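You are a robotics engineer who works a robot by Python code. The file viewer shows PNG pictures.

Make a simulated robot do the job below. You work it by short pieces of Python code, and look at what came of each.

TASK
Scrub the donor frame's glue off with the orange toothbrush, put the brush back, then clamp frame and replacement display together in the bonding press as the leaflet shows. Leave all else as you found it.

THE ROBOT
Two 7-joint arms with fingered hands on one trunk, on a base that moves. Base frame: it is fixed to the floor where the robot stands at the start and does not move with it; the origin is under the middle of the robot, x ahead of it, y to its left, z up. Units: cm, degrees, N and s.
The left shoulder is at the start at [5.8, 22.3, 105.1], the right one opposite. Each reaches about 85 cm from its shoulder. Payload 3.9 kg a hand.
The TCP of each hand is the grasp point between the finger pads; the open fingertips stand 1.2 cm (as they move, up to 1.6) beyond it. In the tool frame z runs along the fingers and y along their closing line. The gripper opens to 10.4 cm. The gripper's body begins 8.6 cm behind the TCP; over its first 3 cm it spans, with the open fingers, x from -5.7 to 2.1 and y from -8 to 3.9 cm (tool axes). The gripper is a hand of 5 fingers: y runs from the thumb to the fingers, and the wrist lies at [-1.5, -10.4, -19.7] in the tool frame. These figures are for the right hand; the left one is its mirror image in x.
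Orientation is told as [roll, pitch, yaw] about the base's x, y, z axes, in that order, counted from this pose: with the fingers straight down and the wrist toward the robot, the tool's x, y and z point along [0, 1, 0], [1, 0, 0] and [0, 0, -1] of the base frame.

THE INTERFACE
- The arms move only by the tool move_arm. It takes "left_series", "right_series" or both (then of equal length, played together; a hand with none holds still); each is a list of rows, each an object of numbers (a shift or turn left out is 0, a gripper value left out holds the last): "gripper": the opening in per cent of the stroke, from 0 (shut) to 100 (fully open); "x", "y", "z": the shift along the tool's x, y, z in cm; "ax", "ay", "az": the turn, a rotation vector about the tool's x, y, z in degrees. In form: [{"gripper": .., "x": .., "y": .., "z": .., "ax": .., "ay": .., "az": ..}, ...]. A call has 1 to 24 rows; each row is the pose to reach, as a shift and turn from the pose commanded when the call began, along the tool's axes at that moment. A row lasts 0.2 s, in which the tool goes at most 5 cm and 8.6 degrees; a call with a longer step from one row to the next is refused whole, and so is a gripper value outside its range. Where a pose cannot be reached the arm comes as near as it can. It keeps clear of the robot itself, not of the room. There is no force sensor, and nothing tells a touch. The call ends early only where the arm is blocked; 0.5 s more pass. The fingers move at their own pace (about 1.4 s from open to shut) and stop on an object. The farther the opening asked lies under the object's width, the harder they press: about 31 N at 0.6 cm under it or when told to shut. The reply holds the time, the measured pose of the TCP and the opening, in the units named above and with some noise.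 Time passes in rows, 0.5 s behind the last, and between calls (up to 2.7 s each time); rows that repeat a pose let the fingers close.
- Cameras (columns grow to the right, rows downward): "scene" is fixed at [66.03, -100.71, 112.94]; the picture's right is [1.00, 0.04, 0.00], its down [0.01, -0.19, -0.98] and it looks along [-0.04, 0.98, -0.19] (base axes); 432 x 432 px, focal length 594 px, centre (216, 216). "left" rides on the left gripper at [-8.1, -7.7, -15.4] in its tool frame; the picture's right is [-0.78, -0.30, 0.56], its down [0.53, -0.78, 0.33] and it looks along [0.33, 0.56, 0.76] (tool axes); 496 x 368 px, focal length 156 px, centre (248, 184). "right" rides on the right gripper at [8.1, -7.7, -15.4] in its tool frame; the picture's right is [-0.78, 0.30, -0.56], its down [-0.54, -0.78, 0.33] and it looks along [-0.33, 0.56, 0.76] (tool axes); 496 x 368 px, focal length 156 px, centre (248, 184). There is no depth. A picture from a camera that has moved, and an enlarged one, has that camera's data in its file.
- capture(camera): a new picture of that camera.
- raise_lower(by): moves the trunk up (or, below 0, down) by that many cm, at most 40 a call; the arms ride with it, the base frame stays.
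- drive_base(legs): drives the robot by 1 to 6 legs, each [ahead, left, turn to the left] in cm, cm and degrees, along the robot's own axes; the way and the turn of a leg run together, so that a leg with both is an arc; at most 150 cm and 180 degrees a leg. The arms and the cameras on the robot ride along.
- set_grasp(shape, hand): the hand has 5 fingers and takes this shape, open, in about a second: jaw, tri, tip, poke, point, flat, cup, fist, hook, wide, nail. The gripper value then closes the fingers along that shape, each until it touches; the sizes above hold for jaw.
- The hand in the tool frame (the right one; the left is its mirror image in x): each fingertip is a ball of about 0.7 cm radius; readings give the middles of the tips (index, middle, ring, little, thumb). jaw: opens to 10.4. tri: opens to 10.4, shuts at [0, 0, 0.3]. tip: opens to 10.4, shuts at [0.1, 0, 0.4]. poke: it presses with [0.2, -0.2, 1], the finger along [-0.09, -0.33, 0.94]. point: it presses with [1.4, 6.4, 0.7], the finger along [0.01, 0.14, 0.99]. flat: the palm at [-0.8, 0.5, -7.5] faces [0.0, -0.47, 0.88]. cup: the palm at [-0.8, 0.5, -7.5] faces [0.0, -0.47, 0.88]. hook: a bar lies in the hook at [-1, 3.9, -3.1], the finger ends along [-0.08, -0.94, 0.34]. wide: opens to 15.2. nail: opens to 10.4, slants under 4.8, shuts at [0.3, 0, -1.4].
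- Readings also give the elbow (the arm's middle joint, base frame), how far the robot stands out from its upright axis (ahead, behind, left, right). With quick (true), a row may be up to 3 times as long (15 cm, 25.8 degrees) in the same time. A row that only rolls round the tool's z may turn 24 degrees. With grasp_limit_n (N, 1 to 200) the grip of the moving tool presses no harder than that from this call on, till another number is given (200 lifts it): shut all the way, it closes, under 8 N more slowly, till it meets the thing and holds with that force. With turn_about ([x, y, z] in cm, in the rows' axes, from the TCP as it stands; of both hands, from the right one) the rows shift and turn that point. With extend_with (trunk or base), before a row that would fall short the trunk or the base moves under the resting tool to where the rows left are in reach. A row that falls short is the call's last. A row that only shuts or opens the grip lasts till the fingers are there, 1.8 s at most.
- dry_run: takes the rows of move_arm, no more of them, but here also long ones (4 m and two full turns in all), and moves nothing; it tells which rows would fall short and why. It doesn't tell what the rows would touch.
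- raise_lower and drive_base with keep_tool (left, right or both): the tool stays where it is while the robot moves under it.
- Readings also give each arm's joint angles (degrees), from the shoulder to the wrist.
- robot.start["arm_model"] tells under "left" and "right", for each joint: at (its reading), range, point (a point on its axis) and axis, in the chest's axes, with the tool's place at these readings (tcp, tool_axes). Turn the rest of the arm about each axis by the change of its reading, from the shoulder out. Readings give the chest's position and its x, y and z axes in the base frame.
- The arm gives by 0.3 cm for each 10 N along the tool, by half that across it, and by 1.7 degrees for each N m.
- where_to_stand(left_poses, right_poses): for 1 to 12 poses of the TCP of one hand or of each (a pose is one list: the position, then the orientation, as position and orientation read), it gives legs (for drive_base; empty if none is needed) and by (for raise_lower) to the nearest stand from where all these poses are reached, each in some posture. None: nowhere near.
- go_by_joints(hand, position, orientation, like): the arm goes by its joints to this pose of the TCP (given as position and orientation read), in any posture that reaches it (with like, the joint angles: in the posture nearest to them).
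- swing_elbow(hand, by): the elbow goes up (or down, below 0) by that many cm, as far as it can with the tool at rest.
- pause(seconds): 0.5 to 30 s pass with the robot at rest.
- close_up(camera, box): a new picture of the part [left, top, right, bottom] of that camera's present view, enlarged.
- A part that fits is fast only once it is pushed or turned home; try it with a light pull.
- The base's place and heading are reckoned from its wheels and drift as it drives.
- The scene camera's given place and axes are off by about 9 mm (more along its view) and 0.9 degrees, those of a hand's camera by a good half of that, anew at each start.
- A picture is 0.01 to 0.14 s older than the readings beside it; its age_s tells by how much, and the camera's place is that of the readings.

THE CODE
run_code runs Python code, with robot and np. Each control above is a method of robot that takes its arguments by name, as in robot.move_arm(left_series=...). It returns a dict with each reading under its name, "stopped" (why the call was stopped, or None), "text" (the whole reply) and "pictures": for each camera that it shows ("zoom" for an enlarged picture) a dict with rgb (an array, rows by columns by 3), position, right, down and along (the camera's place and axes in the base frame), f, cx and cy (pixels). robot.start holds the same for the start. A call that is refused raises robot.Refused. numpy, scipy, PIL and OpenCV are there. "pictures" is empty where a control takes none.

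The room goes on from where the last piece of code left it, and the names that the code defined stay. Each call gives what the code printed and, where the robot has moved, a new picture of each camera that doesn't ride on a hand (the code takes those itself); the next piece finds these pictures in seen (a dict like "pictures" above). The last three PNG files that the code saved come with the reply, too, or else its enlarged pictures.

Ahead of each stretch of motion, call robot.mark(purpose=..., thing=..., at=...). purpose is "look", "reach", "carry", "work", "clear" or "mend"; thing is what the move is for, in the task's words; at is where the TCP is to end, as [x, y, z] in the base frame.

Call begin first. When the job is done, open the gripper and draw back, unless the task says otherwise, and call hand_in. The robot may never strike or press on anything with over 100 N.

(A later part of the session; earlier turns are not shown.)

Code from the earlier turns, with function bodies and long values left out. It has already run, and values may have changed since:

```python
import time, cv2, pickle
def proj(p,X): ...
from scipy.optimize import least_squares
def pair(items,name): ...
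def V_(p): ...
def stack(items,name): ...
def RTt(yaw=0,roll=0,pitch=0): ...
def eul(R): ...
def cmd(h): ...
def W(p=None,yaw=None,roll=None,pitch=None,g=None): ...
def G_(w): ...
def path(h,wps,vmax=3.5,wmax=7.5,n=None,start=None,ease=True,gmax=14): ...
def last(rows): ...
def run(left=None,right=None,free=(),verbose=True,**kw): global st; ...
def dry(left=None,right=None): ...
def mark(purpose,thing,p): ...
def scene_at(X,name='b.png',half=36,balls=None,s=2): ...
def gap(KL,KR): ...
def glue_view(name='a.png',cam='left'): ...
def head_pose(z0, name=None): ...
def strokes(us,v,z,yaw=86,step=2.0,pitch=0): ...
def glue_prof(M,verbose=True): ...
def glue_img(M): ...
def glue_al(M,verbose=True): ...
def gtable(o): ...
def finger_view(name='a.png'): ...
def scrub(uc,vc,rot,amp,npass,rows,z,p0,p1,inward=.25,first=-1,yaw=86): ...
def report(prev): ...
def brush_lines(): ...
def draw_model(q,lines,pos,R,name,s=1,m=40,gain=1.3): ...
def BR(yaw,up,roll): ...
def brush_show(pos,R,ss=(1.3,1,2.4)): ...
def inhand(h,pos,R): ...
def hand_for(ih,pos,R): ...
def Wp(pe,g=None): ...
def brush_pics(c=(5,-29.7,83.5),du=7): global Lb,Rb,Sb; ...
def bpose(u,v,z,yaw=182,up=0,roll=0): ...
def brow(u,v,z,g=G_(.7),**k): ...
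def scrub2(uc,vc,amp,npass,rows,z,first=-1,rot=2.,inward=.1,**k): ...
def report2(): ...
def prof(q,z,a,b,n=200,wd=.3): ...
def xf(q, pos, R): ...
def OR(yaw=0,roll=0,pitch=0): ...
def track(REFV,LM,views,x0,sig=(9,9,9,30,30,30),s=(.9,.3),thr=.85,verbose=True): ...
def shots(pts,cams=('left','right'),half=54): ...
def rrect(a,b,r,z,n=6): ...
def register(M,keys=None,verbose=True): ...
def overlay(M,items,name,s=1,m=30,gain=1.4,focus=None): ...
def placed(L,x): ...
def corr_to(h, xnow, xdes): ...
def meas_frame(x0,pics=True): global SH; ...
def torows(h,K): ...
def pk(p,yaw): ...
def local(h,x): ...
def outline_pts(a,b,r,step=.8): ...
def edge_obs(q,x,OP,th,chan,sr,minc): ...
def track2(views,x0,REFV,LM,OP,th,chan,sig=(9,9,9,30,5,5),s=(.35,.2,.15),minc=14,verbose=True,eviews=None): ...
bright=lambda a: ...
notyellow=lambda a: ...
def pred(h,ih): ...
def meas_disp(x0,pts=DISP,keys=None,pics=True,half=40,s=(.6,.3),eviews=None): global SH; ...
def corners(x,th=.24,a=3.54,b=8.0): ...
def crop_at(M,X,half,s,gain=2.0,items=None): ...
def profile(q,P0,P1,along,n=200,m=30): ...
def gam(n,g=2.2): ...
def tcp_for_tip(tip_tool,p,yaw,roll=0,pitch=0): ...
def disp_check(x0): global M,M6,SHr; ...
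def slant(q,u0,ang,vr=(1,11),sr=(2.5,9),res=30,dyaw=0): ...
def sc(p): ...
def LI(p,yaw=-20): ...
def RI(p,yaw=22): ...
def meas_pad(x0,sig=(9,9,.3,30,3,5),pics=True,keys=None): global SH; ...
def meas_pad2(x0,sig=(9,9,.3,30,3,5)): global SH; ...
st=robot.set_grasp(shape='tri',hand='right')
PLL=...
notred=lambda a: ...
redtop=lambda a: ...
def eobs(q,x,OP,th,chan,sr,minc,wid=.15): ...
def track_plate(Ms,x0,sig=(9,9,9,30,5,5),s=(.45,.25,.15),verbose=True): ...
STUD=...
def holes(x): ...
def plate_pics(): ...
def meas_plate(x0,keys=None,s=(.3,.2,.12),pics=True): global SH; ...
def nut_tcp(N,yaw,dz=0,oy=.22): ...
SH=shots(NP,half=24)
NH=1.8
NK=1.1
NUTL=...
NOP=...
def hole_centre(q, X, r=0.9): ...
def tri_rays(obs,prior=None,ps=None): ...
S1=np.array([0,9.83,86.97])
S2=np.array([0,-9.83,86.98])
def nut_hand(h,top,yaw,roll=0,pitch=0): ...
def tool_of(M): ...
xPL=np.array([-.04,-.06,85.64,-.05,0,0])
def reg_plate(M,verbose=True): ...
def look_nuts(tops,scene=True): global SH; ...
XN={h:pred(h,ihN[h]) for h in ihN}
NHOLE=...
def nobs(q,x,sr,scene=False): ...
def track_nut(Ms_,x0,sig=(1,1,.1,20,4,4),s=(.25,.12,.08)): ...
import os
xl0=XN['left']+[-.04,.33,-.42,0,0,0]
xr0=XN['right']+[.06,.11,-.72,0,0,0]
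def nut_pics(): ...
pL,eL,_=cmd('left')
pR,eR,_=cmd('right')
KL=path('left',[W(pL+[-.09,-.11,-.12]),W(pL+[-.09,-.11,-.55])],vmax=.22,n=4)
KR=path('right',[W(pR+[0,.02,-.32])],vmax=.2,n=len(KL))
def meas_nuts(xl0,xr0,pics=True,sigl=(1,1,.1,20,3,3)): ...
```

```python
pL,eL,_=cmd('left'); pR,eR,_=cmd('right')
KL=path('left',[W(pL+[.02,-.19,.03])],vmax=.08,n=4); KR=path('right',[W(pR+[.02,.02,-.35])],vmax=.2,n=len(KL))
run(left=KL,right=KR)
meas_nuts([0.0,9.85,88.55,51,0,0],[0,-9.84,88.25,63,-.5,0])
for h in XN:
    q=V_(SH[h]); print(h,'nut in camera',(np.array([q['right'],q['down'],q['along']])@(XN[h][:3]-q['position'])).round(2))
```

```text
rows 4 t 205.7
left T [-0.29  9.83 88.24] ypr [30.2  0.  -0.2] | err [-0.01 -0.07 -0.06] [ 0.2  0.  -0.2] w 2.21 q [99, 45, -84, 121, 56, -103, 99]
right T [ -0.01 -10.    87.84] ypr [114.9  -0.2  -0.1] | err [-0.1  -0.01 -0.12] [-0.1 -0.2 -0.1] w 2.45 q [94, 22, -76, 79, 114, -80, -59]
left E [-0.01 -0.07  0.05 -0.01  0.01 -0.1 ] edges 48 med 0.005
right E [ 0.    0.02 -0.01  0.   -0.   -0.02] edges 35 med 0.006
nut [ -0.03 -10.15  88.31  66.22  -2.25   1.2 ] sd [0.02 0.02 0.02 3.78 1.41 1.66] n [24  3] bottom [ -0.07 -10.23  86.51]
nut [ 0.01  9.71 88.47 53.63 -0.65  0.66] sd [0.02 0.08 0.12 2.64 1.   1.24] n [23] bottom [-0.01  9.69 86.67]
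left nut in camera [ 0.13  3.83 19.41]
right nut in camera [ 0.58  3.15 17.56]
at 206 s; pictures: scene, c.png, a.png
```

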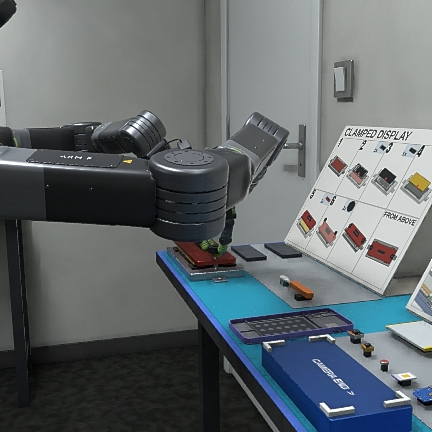

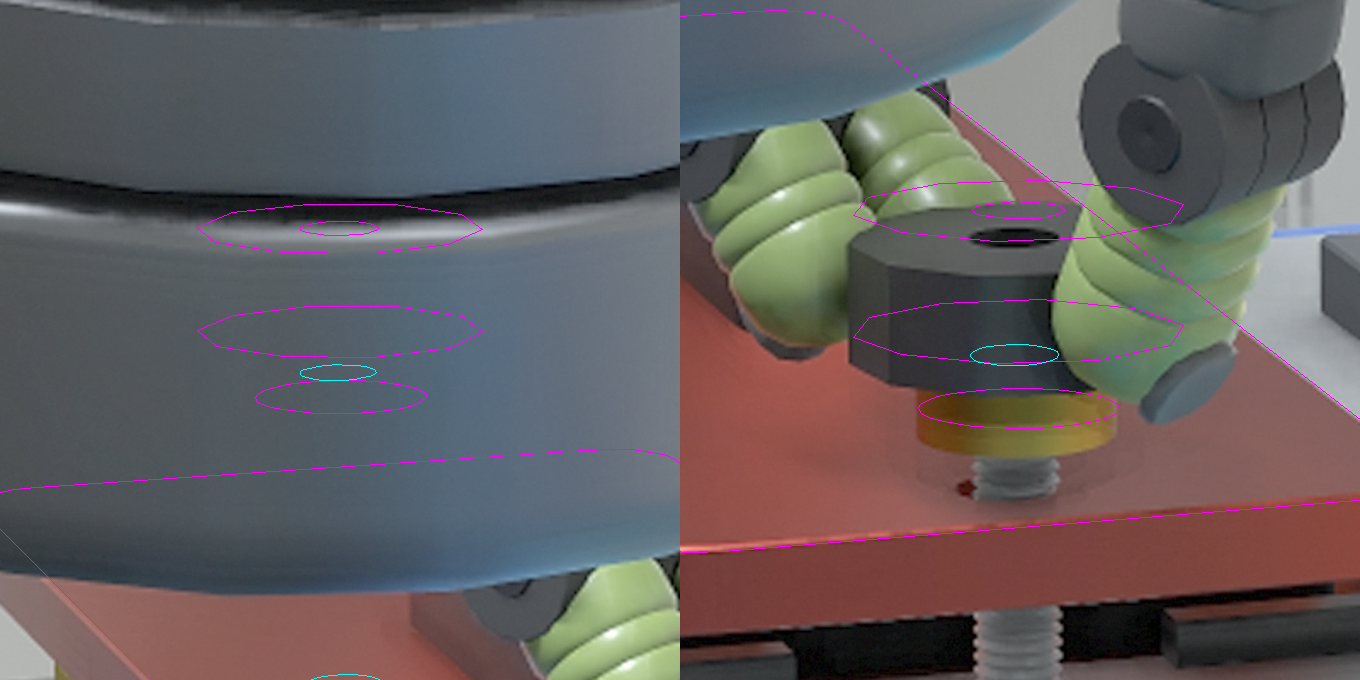

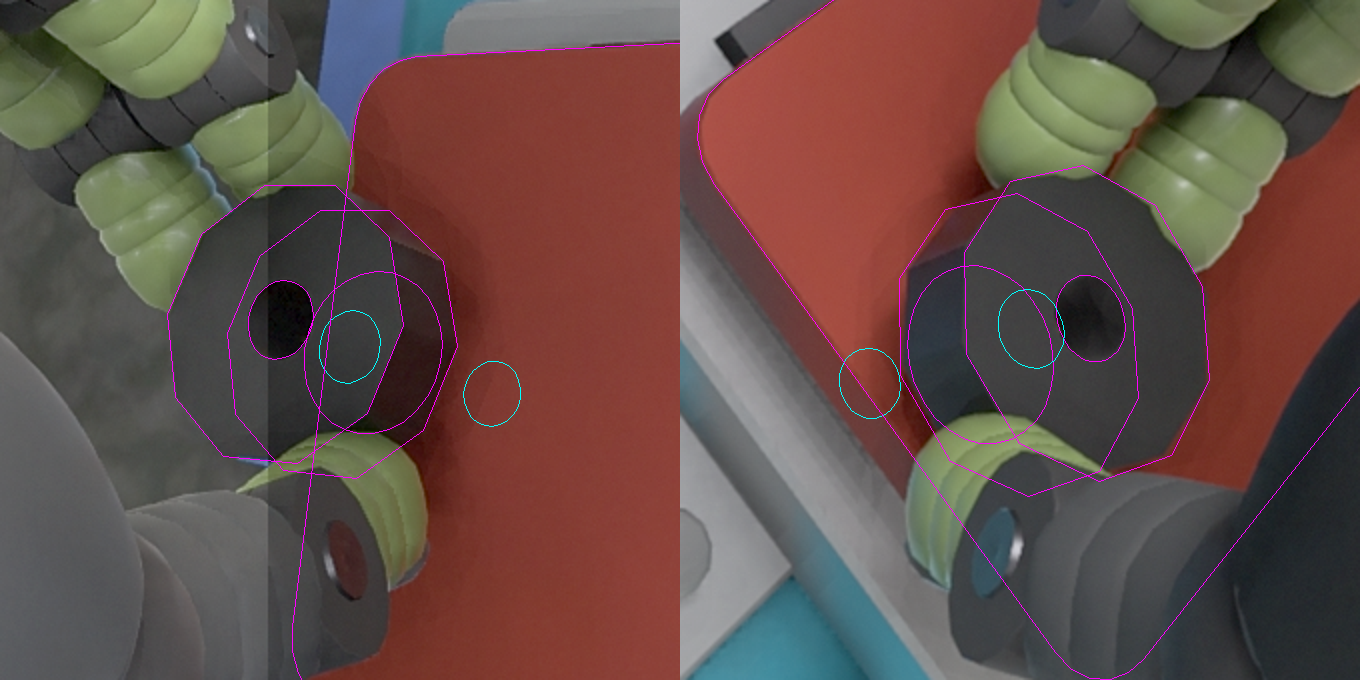

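```python
XN['right']=track_nut([SH['right'],SH['s2']],[0,-9.84,88.0,63,0,0])
pL,eL,_=cmd('left'); pR,eR,_=cmd('right')
KL=path('left',[W(pL+[0,.04,-.6])],vmax=.2,n=4); KR=path('right',[W(pR+[.02,0,-.22])],vmax=.2,n=len(KL))
run(left=KL,right=KR)
meas_nuts([0.0,9.83,88.0,51,0,0],[0,-9.84,87.95,63,0,0])
for h in XN:
    q=V_(SH[h]); print(h,'nut in camera',(np.array([q['right'],q['down'],q['along']])@(XN[h][:3]-q['position'])).round(2), st[h+'_fingertips'][0],st[h+'_fingertips'][1],st[h+'_fingertips'][4])
```

```text
nut [ 0.03 -9.94 88.   61.47  0.   -0.33] sd [0.01 0.01 0.01 2.   0.41 0.75] n [26 28] bottom [ 0.04 -9.93 86.2 ]
rows 5 t 207.2
left T [-0.18  9.83 87.67] ypr [30.2  0.  -0.2] | err [ 0.1  -0.11 -0.03] [ 0.2  0.  -0.2] w 2.24 q [99, 45, -84, 121, 55, -103, 99]
right T [ 0.04 -9.96 87.73] ypr [114.8   0.1  -0.2] | err [-0.07  0.02 -0.01] [-0.2  0.1 -0.2] w 2.45 q [94, 22, -76, 79, 114, -80, -59]
left E [-0.02 -0.   -0.05  0.03  0.03 -0.12] edges 47 med 0.004
right E [ 0.09 -0.03 -0.08 -0.06 -0.03  0.05] edges 34 med 0.006
nut [ 0.03 -9.94 88.   62.11 -0.09 -0.17] sd [0.01 0.01 0.01 2.05 0.41 0.79] n [26 25] bottom [ 0.03 -9.94 86.2 ]
nut [ 0.06  9.77 87.98 51.56 -0.26  0.33] sd [0.01 0.05 0.07 2.19 1.   1.2 ] n [23] bottom [ 0.05  9.76 86.18]
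left nut in camera [ 0.12  3.81 19.41] [-0.95, 1.95, 0.34] [0.91, 1.81, 0.3] [-0.06, -1.68, 0.22]
right nut in camera [ 0.6   3.2  17.89] [0.86, 1.79, 0.27] [-0.79, 1.81, 0.31] [0.03, -1.88, 0.21]
at 207 s; pictures: scene, c.png, a.png
```

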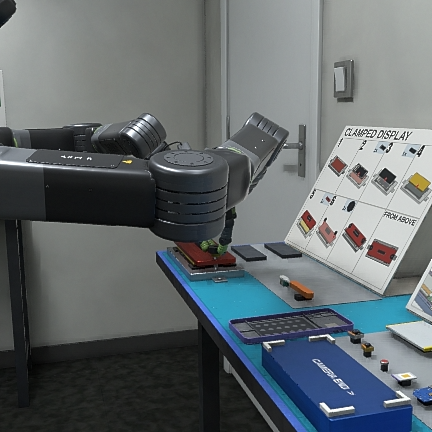

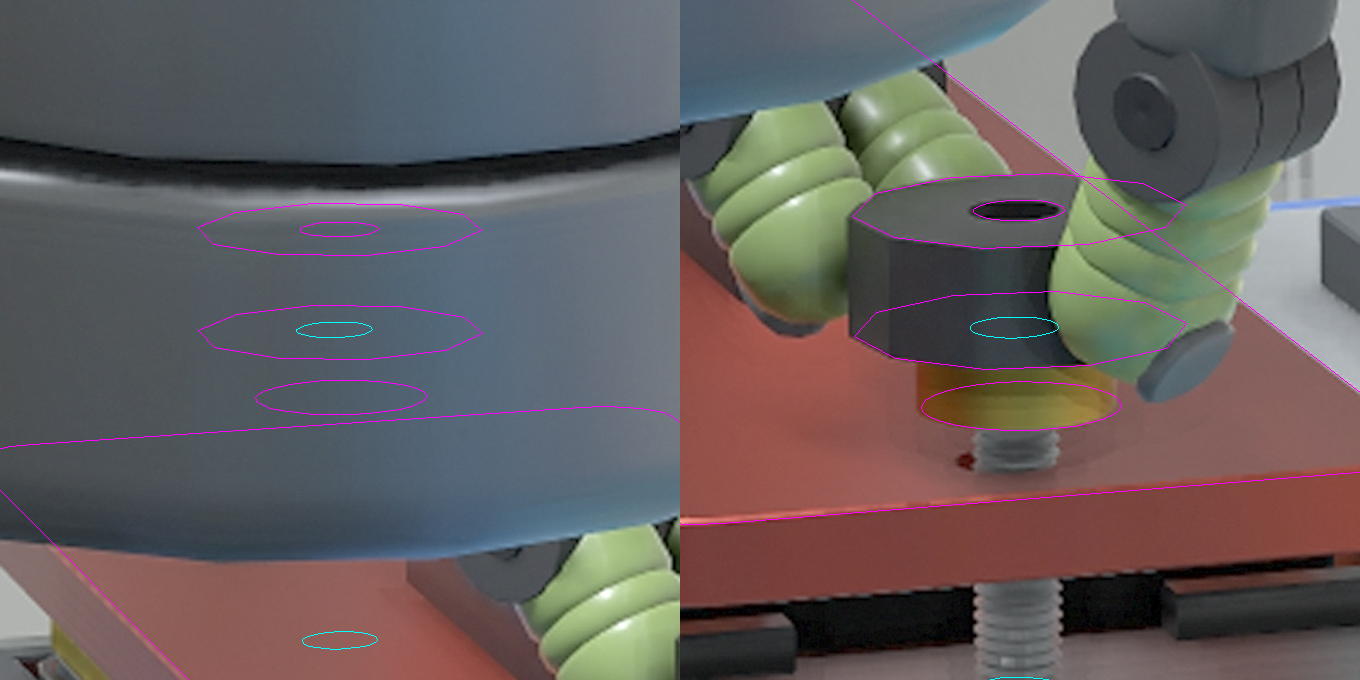

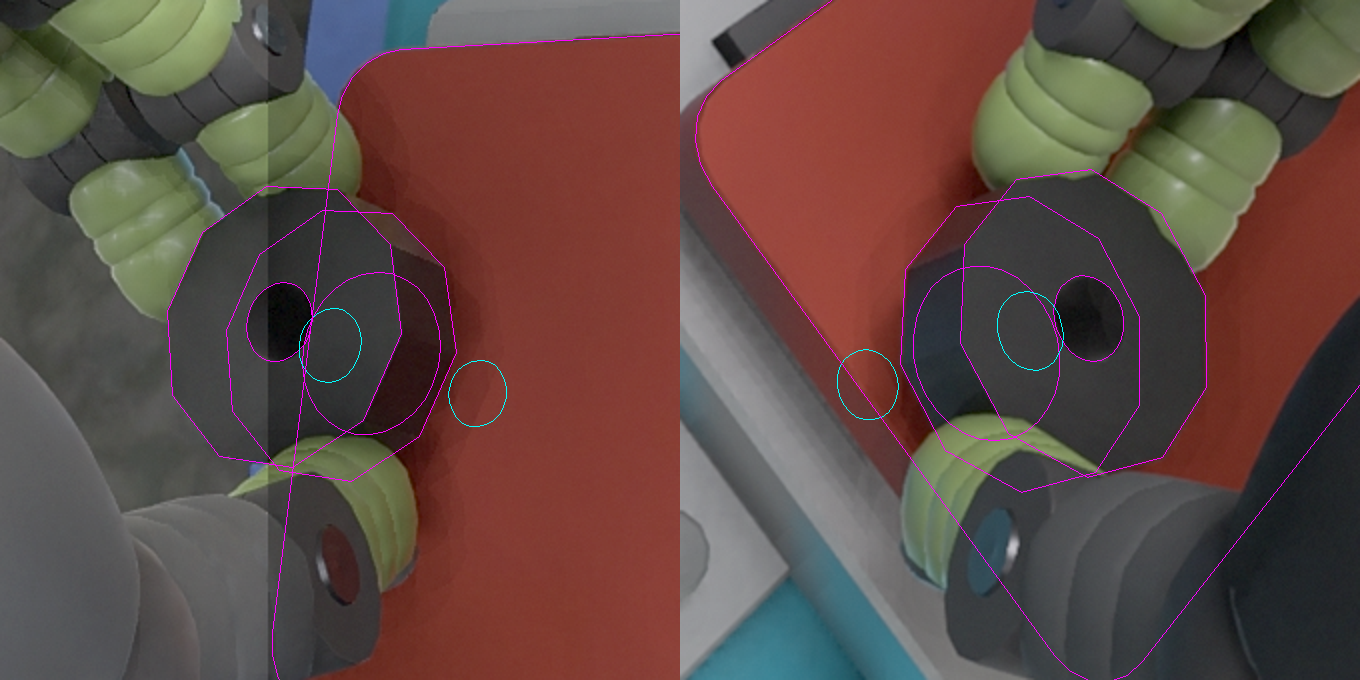

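```python
OFFN={'left':np.array([-.07,.15,0]),'right':np.array([-.03,.15,0])}
SX={'left':S1,'right':S2}
def on_axis(h,yaw,z): 
    p=SX[h]-RTt(yaw)@OFFN[h]; p[2]=z; return p
def ease_steps(total,wmax=20.):
    n=int(np.ceil(abs(total)/wmax+1.5)); x=np.arange(n)+.5; w=np.minimum(1,np.minimum(x/1.5,(n-x)/1.5)); return np.cumsum(w)/w.sum()
def stroke(h,y1,z1,g=None,start=None,wmax=20.,gfun=None):
    p,e,g0=cmd(h) if start is None else start; d0=p-on_axis(h,e[0],p[2]); K=[]
    for s in ease_steps(y1-e[0],wmax):
        y=e[0]+s*(y1-e[0]); k=min(1,s*2.5)
        K.append(np.r_[on_axis(h,y,p[2]+s*(z1-p[2]))+d0*(1-k),y,e[1]*(1-k),e[2]*(1-k),g0 if g is None else g])
    return K
print(cmd('left'),cmd('right'))
KL=stroke('left',-120,87.58,wmax=16); KR=stroke('right',-35,87.6,wmax=16)
print(len(KL),len(KR),gap(KL,KR)); dry(KL,KR)
```

```text
(array([-0.28321938,  9.94306418, 87.70352792]), array([30.,  0.,  0.]), 19.23076923076923) (array([ 0.10957618, -9.98448037, 87.74      ]), array([115.,   0.,   0.]), 19.23076923076923)
11 11 [ 5.8  7.8 10.7 10.8 10.3 10.3 11.   9.6  6.9  5.3  4.6]
every row is in reach
left fingertips at the last pose, as now bent (base frame): [[54.1, 22.6, 87.2], [55.9, 22.4, 87.3], [57.9, 24.2, 94.2], [59.1, 24.1, 94.7], [55.7, 26.0, 87.4]]
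right fingertips at the last pose, as now bent (base frame): [[63.1, 5.9, 87.2], [62.6, 4.3, 87.2], [60.0, 3.3, 94.0], [59.5, 2.3, 94.6], [59.3, 6.3, 87.3]]
at 207 s; pictures: scene
```

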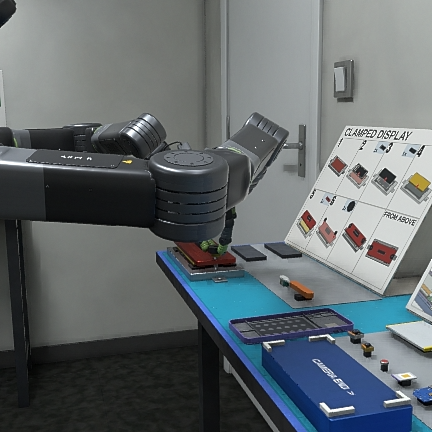

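```python
KL=stroke('left',-120,87.58,wmax=14); KR=stroke('right',-35,87.6,wmax=14)
mark('work','knob nuts',KR[-1][:3])
try:
    run(left=KL,right=KR)
    meas_nuts([0.0,9.83,87.9,51.5-150,0,0],[0,-9.84,87.9,62-150,0,0],pics=False)
    XN['left']=track_nut([SH['left'],SH['s1']],XN['left']); nut_pics()
except robot.Refused as e: print('refused',e)
```

```text
rows 13 t 210.3
left T [ 0.38  9.86 87.67] ypr [-120.    -0.5   -0.4] | err [ 0.25 -0.06  0.09] [-0.  -0.5 -0.4] w 2.32 q [94, 42, -76, 79, 121, -94, -82]
right T [-0.02 -9.64 87.64] ypr [-35.1   0.1  -0.2] | err [0.09 0.08 0.04] [-0.1  0.1 -0.2] w 2.49 q [111, 9, -99, 100, 70, -103, 124]
left E [ 0.02 -0.22  0.03 -0.04 -0.03 -0.02] edges 33 med 0.004
right E [-0.09 -0.01 -0.03 -0.01  0.04  0.13] edges 45 med 0.004
nut [  0.03  -9.95  87.95 -86.26   0.    -0.23] sd [0.01 0.01 0.01 1.96 0.38 0.62] n [25 30] bottom [ 0.04 -9.95 86.15]
nut [  0.06   9.73  87.95 -96.52  -0.2    0.04] sd [0.02 0.05 0.08 2.23 1.01 0.94] n [25] bottom [ 0.06  9.73 86.15]
nut [  0.05   9.75  87.98 -96.62   0.15  -0.08] sd [0.02 0.05 0.07 2.22 1.   0.96] n [26  0] bottom [ 0.06  9.76 86.18]
at 210 s; pictures: scene, c.png, a.png
```

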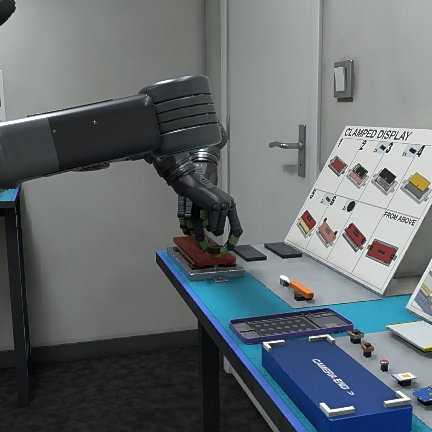

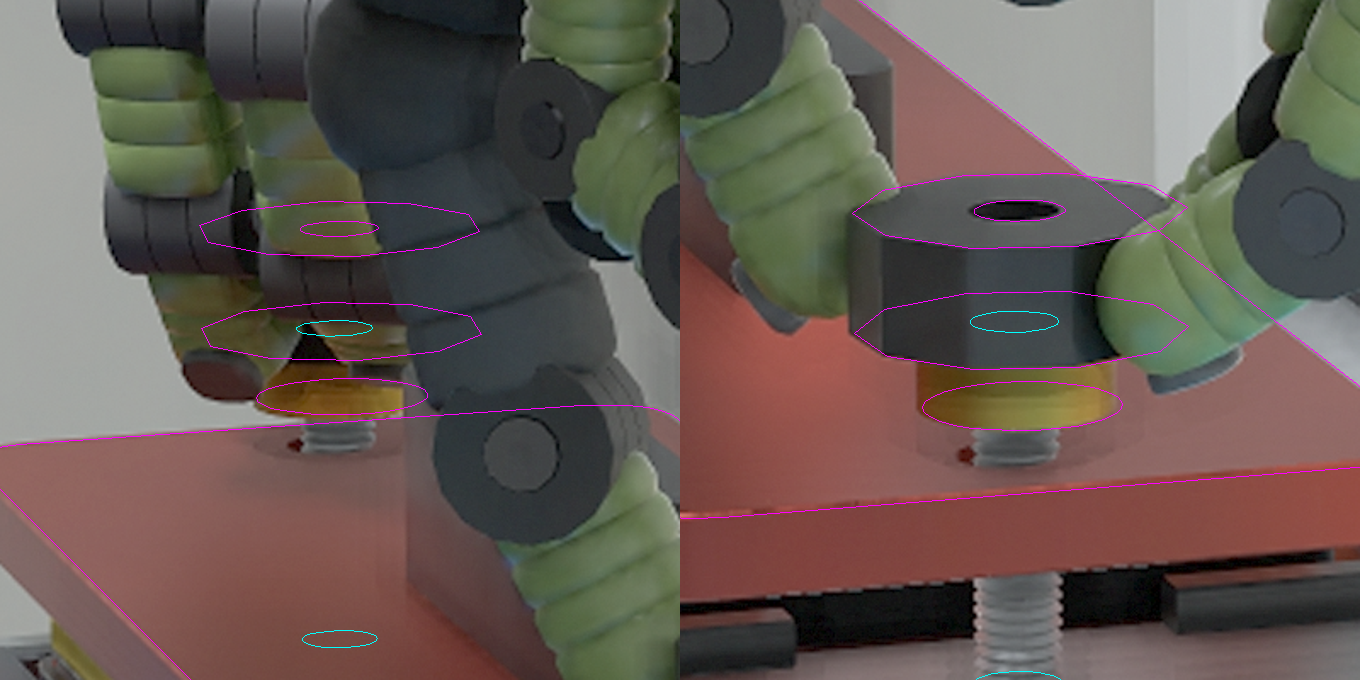

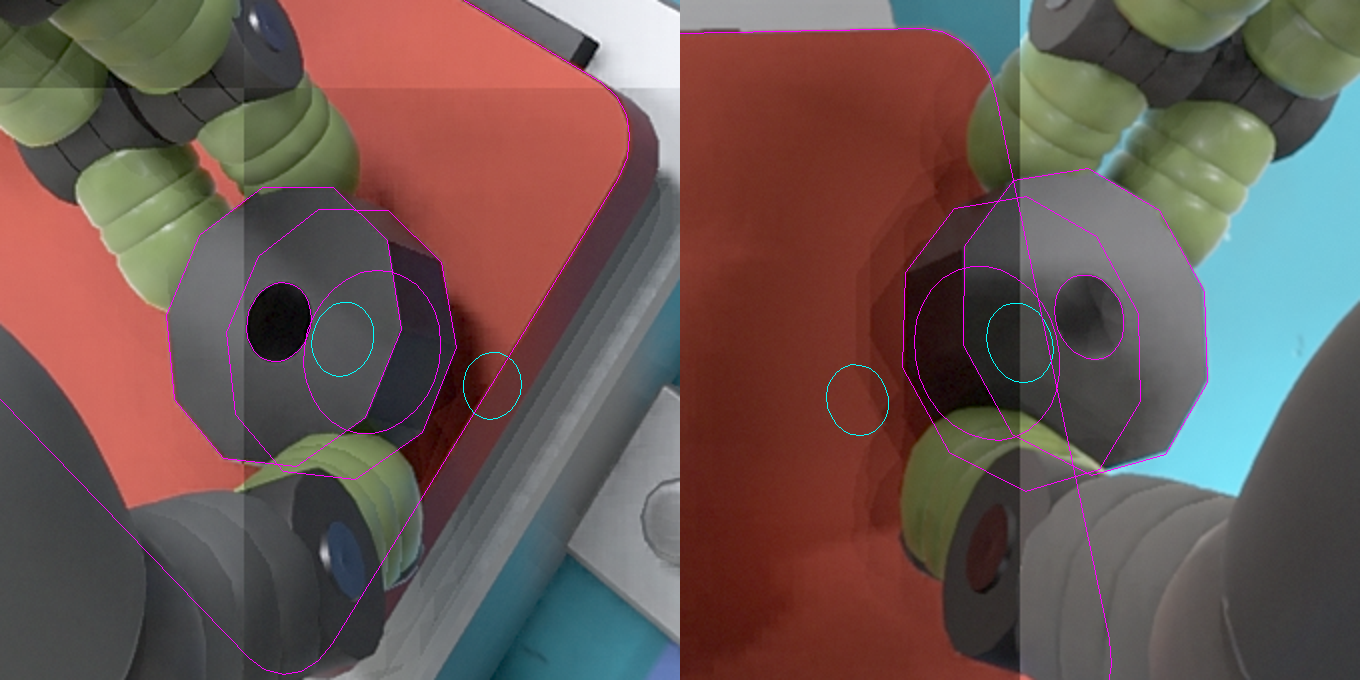

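```python
for h in('left','right'): print(h,[j['range'] for j in robot.start['arm_model'][h]['joints']] if 'joints' in robot.start['arm_model'][h] else robot.start['arm_model'][h])
def cycle(h,ya,yb,z0,z1,gop=G_(4.4),gcl=G_(2.0),wb=22,wt=18):
    p,e,g=cmd(h); K=[np.r_[p,e,gop]]
    B=stroke(h,ya,z0,start=last(K),wmax=wb); B[-1][6]=G_(3.6); K+=B
    k=K[-1].copy(); k[6]=gcl; K.append(k)
    K+=stroke(h,yb,z1,start=last(K),wmax=wt)
    return K
KL=cycle('left',48,-132,87.65,87.56); KR=cycle('right',133,-47,87.65,87.56)
print(len(KL),len(KR),gap(KL,KR)); dry(KL,KR)
```

```text
left {'at': [67.87, 46.02, -23.07, 108.5, 52.08, -105.8, 30.36], 'range': [[-66.0, 170.0], [-23.0, 147.0], [-147.0, 147.0], [2.0, 144.0], [-164.0, 164.0], [-115.0, 115.0], [-172.0, 172.0]], 'point': [[3.81, 15.31, 0.05], [3.81, 22.26, 0.05], [10.13, 29.34, -2.51], [26.11, 45.3, -6.98], [31.3, 41.78, 0.65], [38.93, 31.77, 16.92], [42.93, 31.78, 13.15]], 'axis': [[0.0001, -1.0, -0.0004], [0.3751, -0.0003, 0.927], [-0.6436, -0.7198, 0.2602], [0.4668, -0.6386, -0.6118], [-0.3709, 0.4866, -0.791], [-0.3464, -0.8627, -0.3684], [-0.7281, -0.0003, 0.6855]], 'slides': [False, False, False, False, False, False, False], 'tcp': [52.55, 30.28, -0.76], 'tool_axes': [[0.0, 1.0, 0.0004], [0.9856, 0.0, 0.1689], [0.1689, 0.0004, -0.9856]]}
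right {'at': [121.9, 47.51, -70.68, 126.51, 86.92, -102.52, 77.1], 'range': [[-66.0, 170.0], [-23.0, 147.0], [-147.0, 147.0], [2.0, 144.0], [-164.0, 164.0], [-115.0, 115.0], [-172.0, 172.0]], 'point': [[3.81, -15.4, 0.03], [3.81, -22.35, 0.03], [9.44, -29.6, 3.55], [23.41, -45.23, 13.05], [24.75, -36.46, 17.39], [24.6, -16.9, 23.75], [28.6, -16.9, 19.97]], 'axis': [[0.0001, -1.0, -0.0004], [0.5299, 0.0004, -0.8481], [0.5729, -0.7375, 0.3576], [-0.7069, -0.2238, 0.671], [-0.0075, 0.951, 0.3093], [0.6683, -0.2253, 0.709], [0.7278, 0.0008, -0.6858]], 'slides': [False, False, False, False, False, False, False], 'tcp': [38.22, -15.38, 6.07], 'tool_axes': [[0.0009, 1.0, 0.0021], [0.9857, -0.0012, 0.1685], [0.1685, 0.002, -0.9857]]}
24 24 [ 4.6  5.4  7.7 11.4 10.4 10.3 11.1  8.9  6.   4.   3.5  3.5  3.9  5.7  7.8 11.  10.6 10.2 10.5 11.2  8.   5.7  3.9  3.4]
every row is in reach
left fingertips at the last pose, as now bent (base frame): [[53.9, 22.9, 87.1], [55.6, 22.4, 87.2], [57.8, 23.7, 94.2], [59.0, 23.3, 94.7], [56.1, 26.0, 87.3]]
right fingertips at the last pose, as now bent (base frame): [[63.2, 5.4, 87.2], [62.5, 4.0, 87.2], [59.6, 3.7, 93.9], [58.8, 2.7, 94.5], [59.7, 6.6, 87.3]]
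at 210 s; pictures: scene
```

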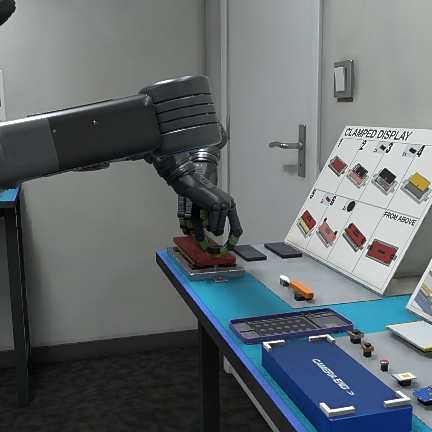

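```python
NY={'left':-96.5,'right':-86.3}
def check(zg,pics=True):
    meas_nuts([0.05,9.75,zg,NY['left'],0,0],[0.03,-9.94,zg,NY['right'],0,0],pics=pics)
run(left=KL,right=KR)
NY['left']-=180; NY['right']-=180
check(87.89)
```

```text
rows 24 t 217.9
left T [ 0.25  9.87 87.59] ypr [-132.3   -0.6   -0.3] | err [ 0.1  -0.03  0.03] [-0.3 -0.6 -0.3] w 2.36 q [100, 40, -87, 75, 127, -97, -94]
right T [-0.08 -9.6  87.42] ypr [-47.   -0.   -0.3] | err [ 0.    0.1  -0.14] [-0.  -0.  -0.3] w 2.59 q [114, 5, -102, 95, 77, -104, 134]
left E [-0.11 -0.24  0.01 -0.03  0.03 -0.03] edges 8 med 0.002
right E [-0.01  0.03  0.13  0.02  0.02  0.05] edges 42 med 0.005
nut [   0.03   -9.94   87.88 -267.74    0.14   -0.35] sd [0.01 0.01 0.01 1.83 0.38 0.56] n [27 29] bottom [ 0.04 -9.94 86.08]
nut [   0.05    9.73   87.85 -278.68    0.4     0.06] sd [0.01 0.04 0.06 1.82 0.91 1.04] n [28] bottom [ 0.05  9.74 86.05]
at 218 s; pictures: scene, c.png, a.png
```

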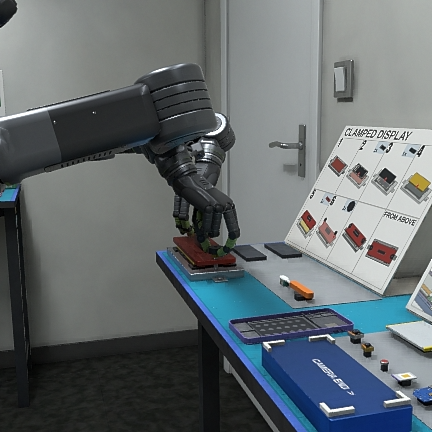

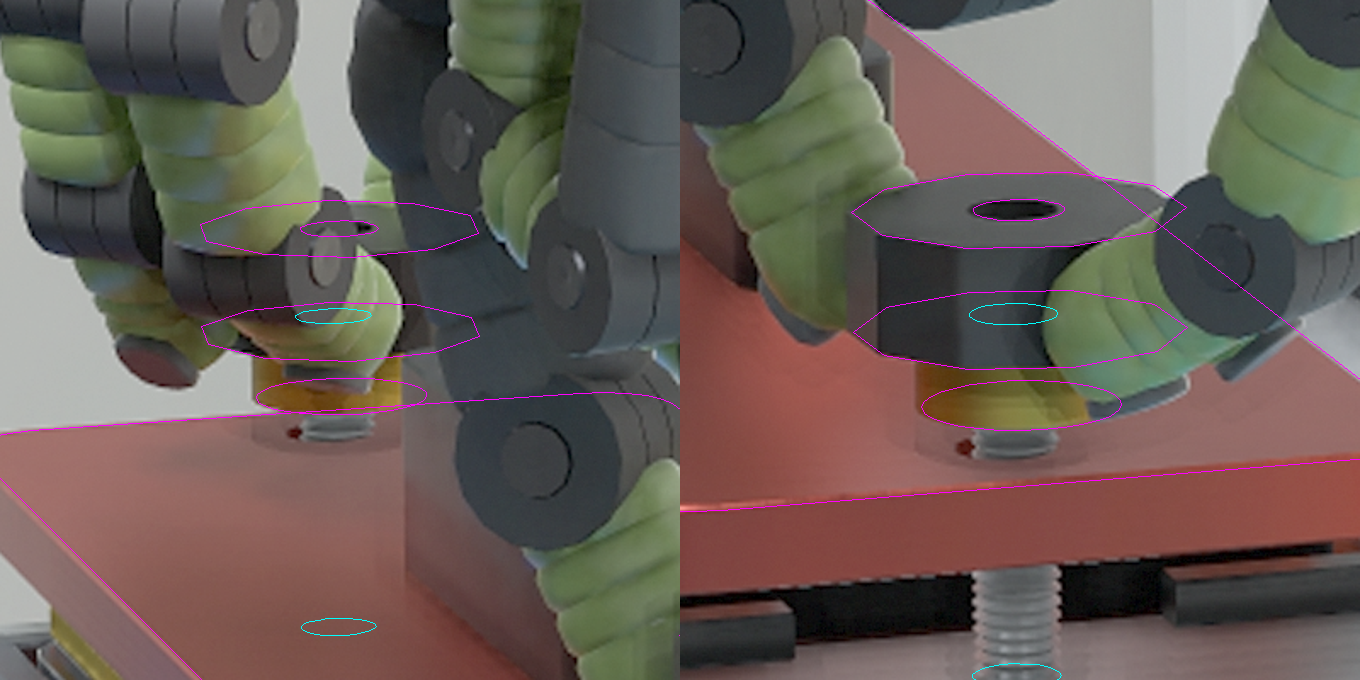

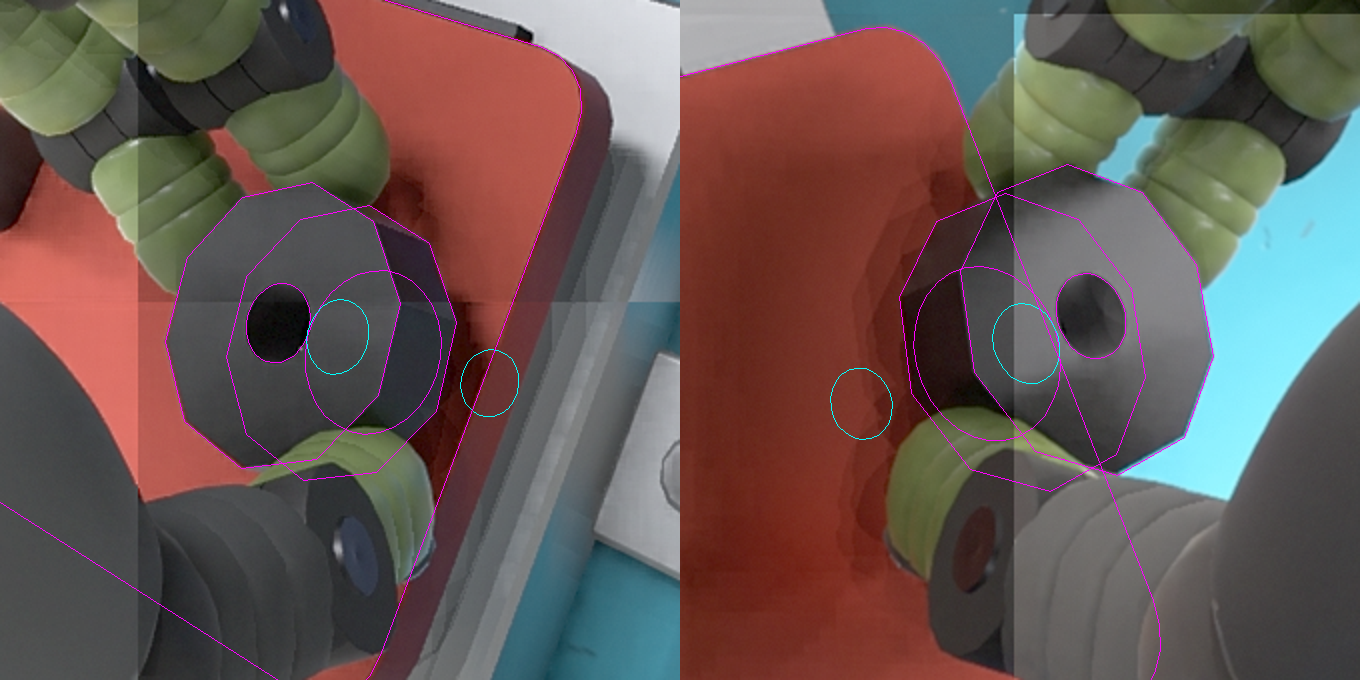

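```python
ztop=87.88
for i in range(5):
    KL=cycle('left',48,-132,ztop-.27,ztop-.34); KR=cycle('right',133,-47,ztop-.2,ztop-.27)
    run(left=KL,right=KR)
    if st['stopped']: break
    for h in NY: NY[h]=XN[h][3]-180
    check(ztop-.063,pics=(i==4))
    dz=ztop-XN['right'][2]; ztop=XN['right'][2]
    print('--- cycle',i,'dz',round(dz,3),'slip',[round(XN[h][3]-NY[h],1) for h in NY])
    if dz<.03 or abs(XN['left'][2]-ztop)>.15: nut_pics(); break
```

```text
rows 24 t 225.8
left T [ 0.33  9.88 87.62] ypr [-132.1   -0.5   -0.4] | err [ 0.18 -0.01  0.08] [-0.1 -0.5 -0.4] w 2.46 q [102, 40, -89, 75, 128, -96, -95]
right T [ 0.13 -9.75 87.6 ] ypr [-47.    0.2  -0.6] | err [ 0.22 -0.05 -0.01] [-0.   0.2 -0.6] w 2.23 q [115, 5, -102, 95, 77, -104, 134]
left E [ 0.02 -0.22  0.02 -0.03 -0.03 -0.  ] edges 9 med 0.002
right E [ 0.03  0.09  0.09  0.02 -0.02  0.14] edges 42 med 0.002
nut [   0.03   -9.95   87.82 -446.45   -0.15   -0.66] sd [0.01 0.01 0.01 1.83 0.42 0.71] n [27 27] bottom [ 0.05 -9.95 86.02]
nut [   0.05    9.72   87.81 -459.33    0.23   -0.16] sd [0.01 0.04 0.06 1.91 0.9  1.06] n [27] bottom [ 0.05  9.73 86.01]
--- cycle 0 dz 0.06 slip [np.float64(-0.6), np.float64(1.3)]
rows 24 t 233.2
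left T [ 0.16  9.92 87.45] ypr [-132.1   -0.3   -0.1] | err [ 0.01  0.02 -0.03] [-0.1 -0.3 -0.1] w 2.22 q [102, 40, -89, 75, 128, -96, -95]
right T [-0.1  -9.94 87.45] ypr [-47.4   0.1  -0.4] | err [-0.01 -0.24 -0.1 ] [-0.4  0.1 -0.4] w 2.33 q [115, 5, -102, 95, 78, -104, 134]
left E [ 0.02 -0.2   0.02 -0.03 -0.02  0.  ] edges 8 med 0.002
right E [ 0.03  0.01  0.03 -0.01 -0.03  0.08] edges 42 med 0.004
nut [   0.03   -9.93   87.75 -624.36   -0.09   -0.43] sd [0.01 0.01 0.01 2.02 0.48 0.65] n [27 27] bottom [ 0.04 -9.94 85.95]
nut [   0.05    9.73   87.71 -639.89    0.1     0.11] sd [0.01 0.04 0.06 1.78 0.85 1.01] n [29] bottom [ 0.04  9.73 85.91]
--- cycle 1 dz 0.065 slip [np.float64(-0.6), np.float64(2.1)]
rows 24 t 240.9
left T [ 0.21  9.93 87.46] ypr [-132.4   -0.6   -0.1] | err [0.05 0.04 0.05] [-0.4 -0.6 -0.1] w 2.28 q [101, 40, -89, 74, 128, -96, -95]
right T [ 0.01 -9.79 87.5 ] ypr [-47.5  -0.   -0.3] | err [ 0.09 -0.09  0.02] [-0.5 -0.  -0.3] w 2.3 q [114, 5, -102, 95, 77, -105, 134]
left E [ 0.01 -0.21  0.02 -0.03 -0.01  0.  ] edges 8 med 0.002
right E [-0.01  0.03 -0.18  0.05  0.02  0.05] edges 43 med 0.003
nut [   0.03   -9.97   87.7  -806.38    0.09   -0.39] sd [0.01 0.01 0.01 1.84 0.45 0.62] n [29 27] bottom [ 0.04 -9.97 85.9 ]
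nut [   0.05    9.73   87.68 -820.23    0.1     0.04] sd [0.01 0.05 0.07 2.26 0.94 1.15] n [24] bottom [ 0.05  9.73 85.88]
--- cycle 2 dz 0.053 slip [np.float64(-0.3), np.float64(-2.0)]
rows 24 t 248.5
left T [ 0.39  9.82 87.37] ypr [-131.9   -0.5   -0.4] | err [ 0.24 -0.07  0.01] [ 0.1 -0.5 -0.4] w 2.34 q [101, 40, -89, 74, 127, -96, -95]
right T [ 0.06 -9.78 87.38] ypr [-47.1   0.1  -0.4] | err [ 0.14 -0.08 -0.05] [-0.1  0.1 -0.4] w 2.38 q [113, 5, -102, 95, 76, -105, 134]
left E [ 0.01 -0.21  0.02 -0.03 -0.01 -0.  ] edges 8 med 0.002
right E [ 0.07 -0.05 -0.   -0.04 -0.05  0.11] edges 42 med 0.004
nut [   0.03   -9.92   87.63 -987.01   -0.26   -1.19] sd [0.01 0.01 0.01 1.98 0.46 0.76] n [26 28] bottom [ 0.07 -9.93 85.83]
nut [    0.05     9.74    87.62 -1002.15     0.36     0.1 ] sd [0.01 0.04 0.06 2.23 1.13 1.13] n [27] bottom [ 0.05  9.75 85.82]
--- cycle 3 dz 0.073 slip [np.float64(-1.9), np.float64(-0.6)]
rows 24 t 256.1
left T [ 0.21  9.68 87.18] ypr [-132.2   -0.3   -0.2] | err [ 0.06 -0.21 -0.11] [-0.2 -0.3 -0.2] w 2.38 q [102, 40, -89, 75, 128, -96, -95]
right T [-0.08 -9.65 87.26] ypr [-47.2  -0.2  -0.2] | err [-0.    0.05 -0.1 ] [-0.2 -0.2 -0.2] w 2.35 q [115, 5, -102, 95, 78, -105, 134]
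left E [-0.01 -0.17  0.02 -0.04  0.01 -0.01] edges 8 med 0.001
right E [-0.03  0.04  0.08  0.02  0.03  0.08] edges 42 med 0.005
nut [    0.03    -9.95    87.57 -1163.83    -0.17    -0.39] sd [0.01 0.01 0.01 1.93 0.47 0.64] n [24 28] bottom [ 0.04 -9.96 85.77]
nut [    0.07     9.76    87.59 -1184.09     0.1      0.28] sd [0.01 0.04 0.06 1.95 0.86 1.  ] n [26] bottom [ 0.06  9.76 85.79]
--- cycle 4 dz 0.058 slip [np.float64(-1.9), np.float64(3.2)]
at 256 s; pictures: scene, c.png, a.png
```

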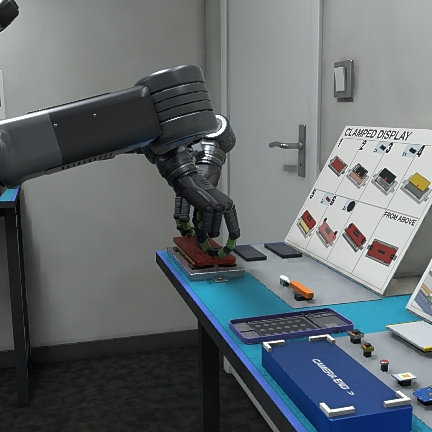

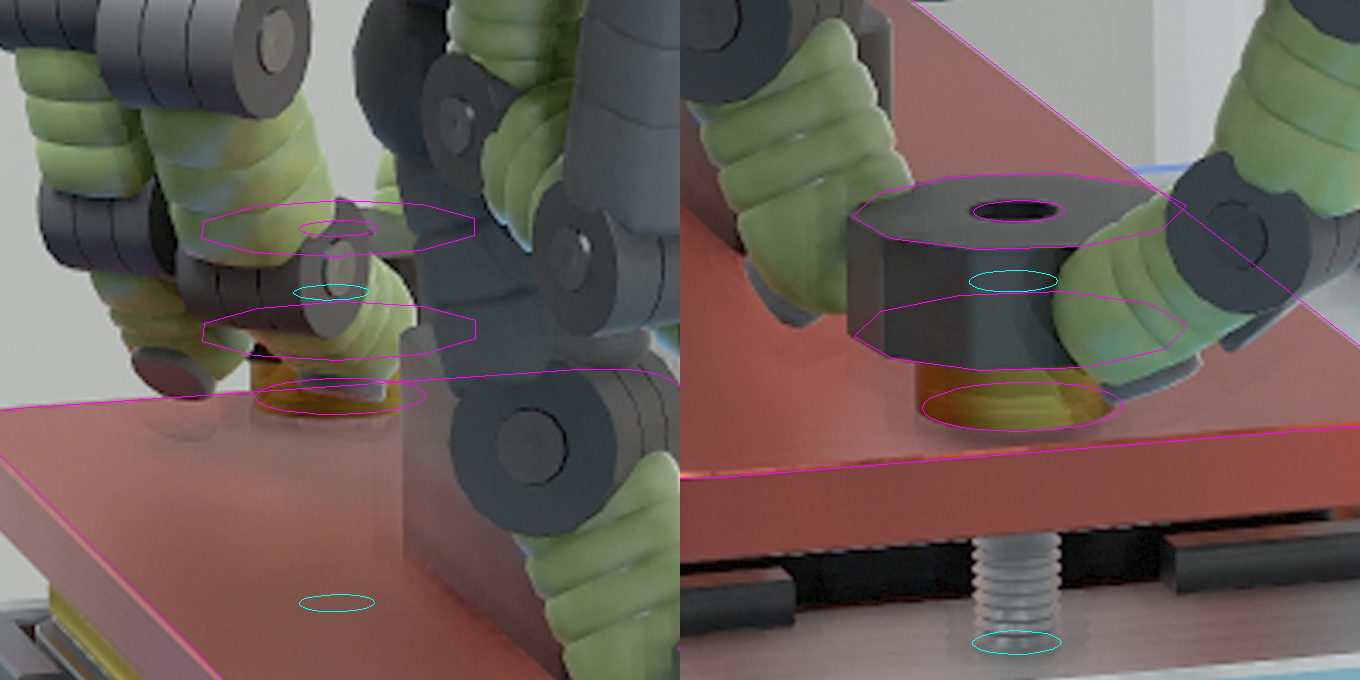

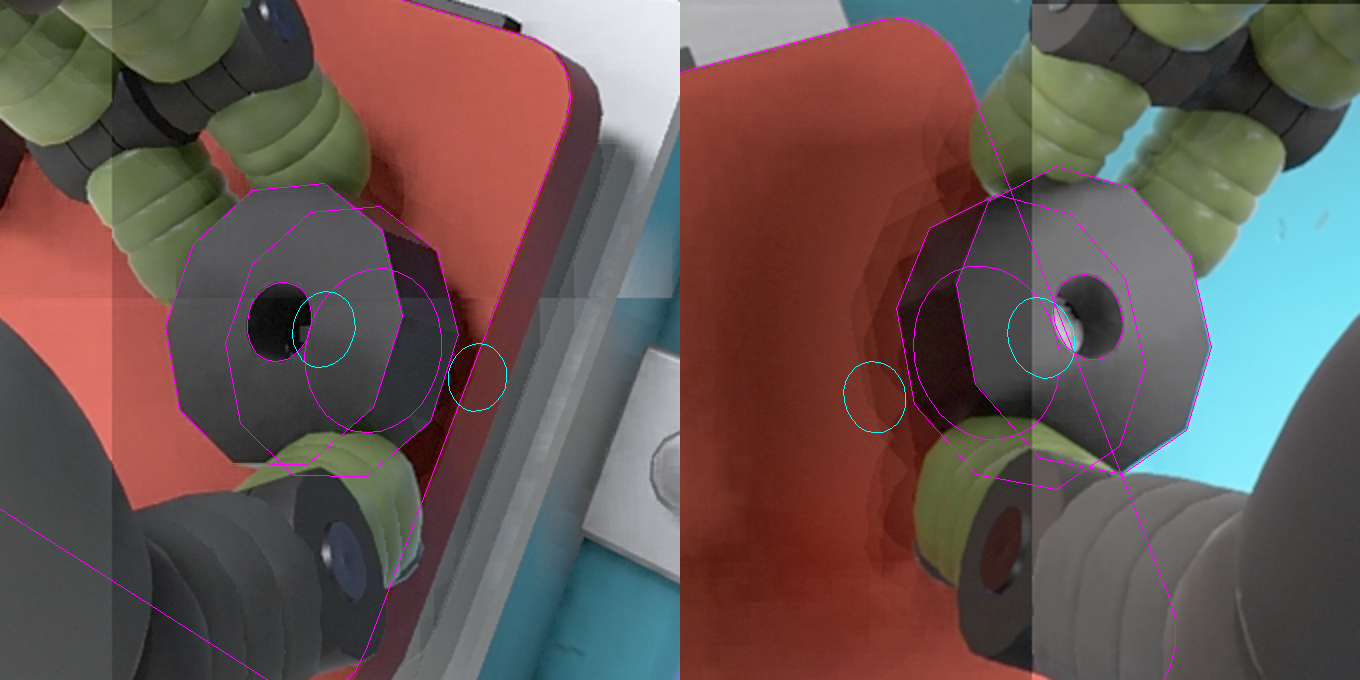

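```python
def gap_pics(name='b.png'):
    ims=[]
    for Sx,nm in((S1,'1'),(S2,'2')):
        X=np.array([0,Sx[1],85.8]); M=scene_at(X,None,half=12); crop_at(M,X,(170,120),2,gain=1.7).save('/tmp/w/%s.bmp'%nm)
    pair(['/tmp/w/1.bmp','/tmp/w/2.bmp'],name)
gap_pics('/tmp/w/g0.bmp')
KL=cycle('left',48,-132,ztop-.22,ztop-.28); KR=cycle('right',133,-47,ztop-.2,ztop-.26)
run(left=KL,right=KR)
for h in NY: NY[h]=XN[h][3]-180
check(ztop-.063); print('slip',[round(XN[h][3]-NY[h],1) for h in NY]); ztop=XN['right'][2]
gap_pics('/tmp/w/g1.bmp'); stack(['/tmp/w/g0.bmp','/tmp/w/g1.bmp'],'b.png')
```

```text
rows 24 t 263.7
left T [ 0.18  9.78 87.32] ypr [-132.3   -0.1    0.1] | err [ 0.02 -0.12  0.03] [-0.3 -0.1  0.1] w 2.25 q [101, 39, -89, 74, 127, -97, -95]
right T [-0.05 -9.72 87.24] ypr [-47.3   0.1  -0.6] | err [ 0.03 -0.02 -0.07] [-0.3  0.1 -0.6] w 2.31 q [113, 5, -102, 95, 76, -104, 134]
left E [-0.02 -0.18  0.02 -0.04  0.02 -0.02] edges 8 med 0.001
right E [-0.07  0.04 -0.01  0.01  0.03  0.02] edges 42 med 0.006
nut [    0.03    -9.95    87.51 -1345.82    -0.1     -0.5 ] sd [0.01 0.01 0.01 2.03 0.5  0.7 ] n [25 29] bottom [ 0.04 -9.95 85.71]
nut [    0.05     9.73    87.48 -1362.94     0.49     0.29] sd [0.01 0.04 0.06 2.16 1.08 1.18] n [25] bottom [ 0.05  9.75 85.68]
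slip [np.float64(1.2), np.float64(-2.0)]
at 264 s; pictures: scene, c.png, a.png, b.png
```

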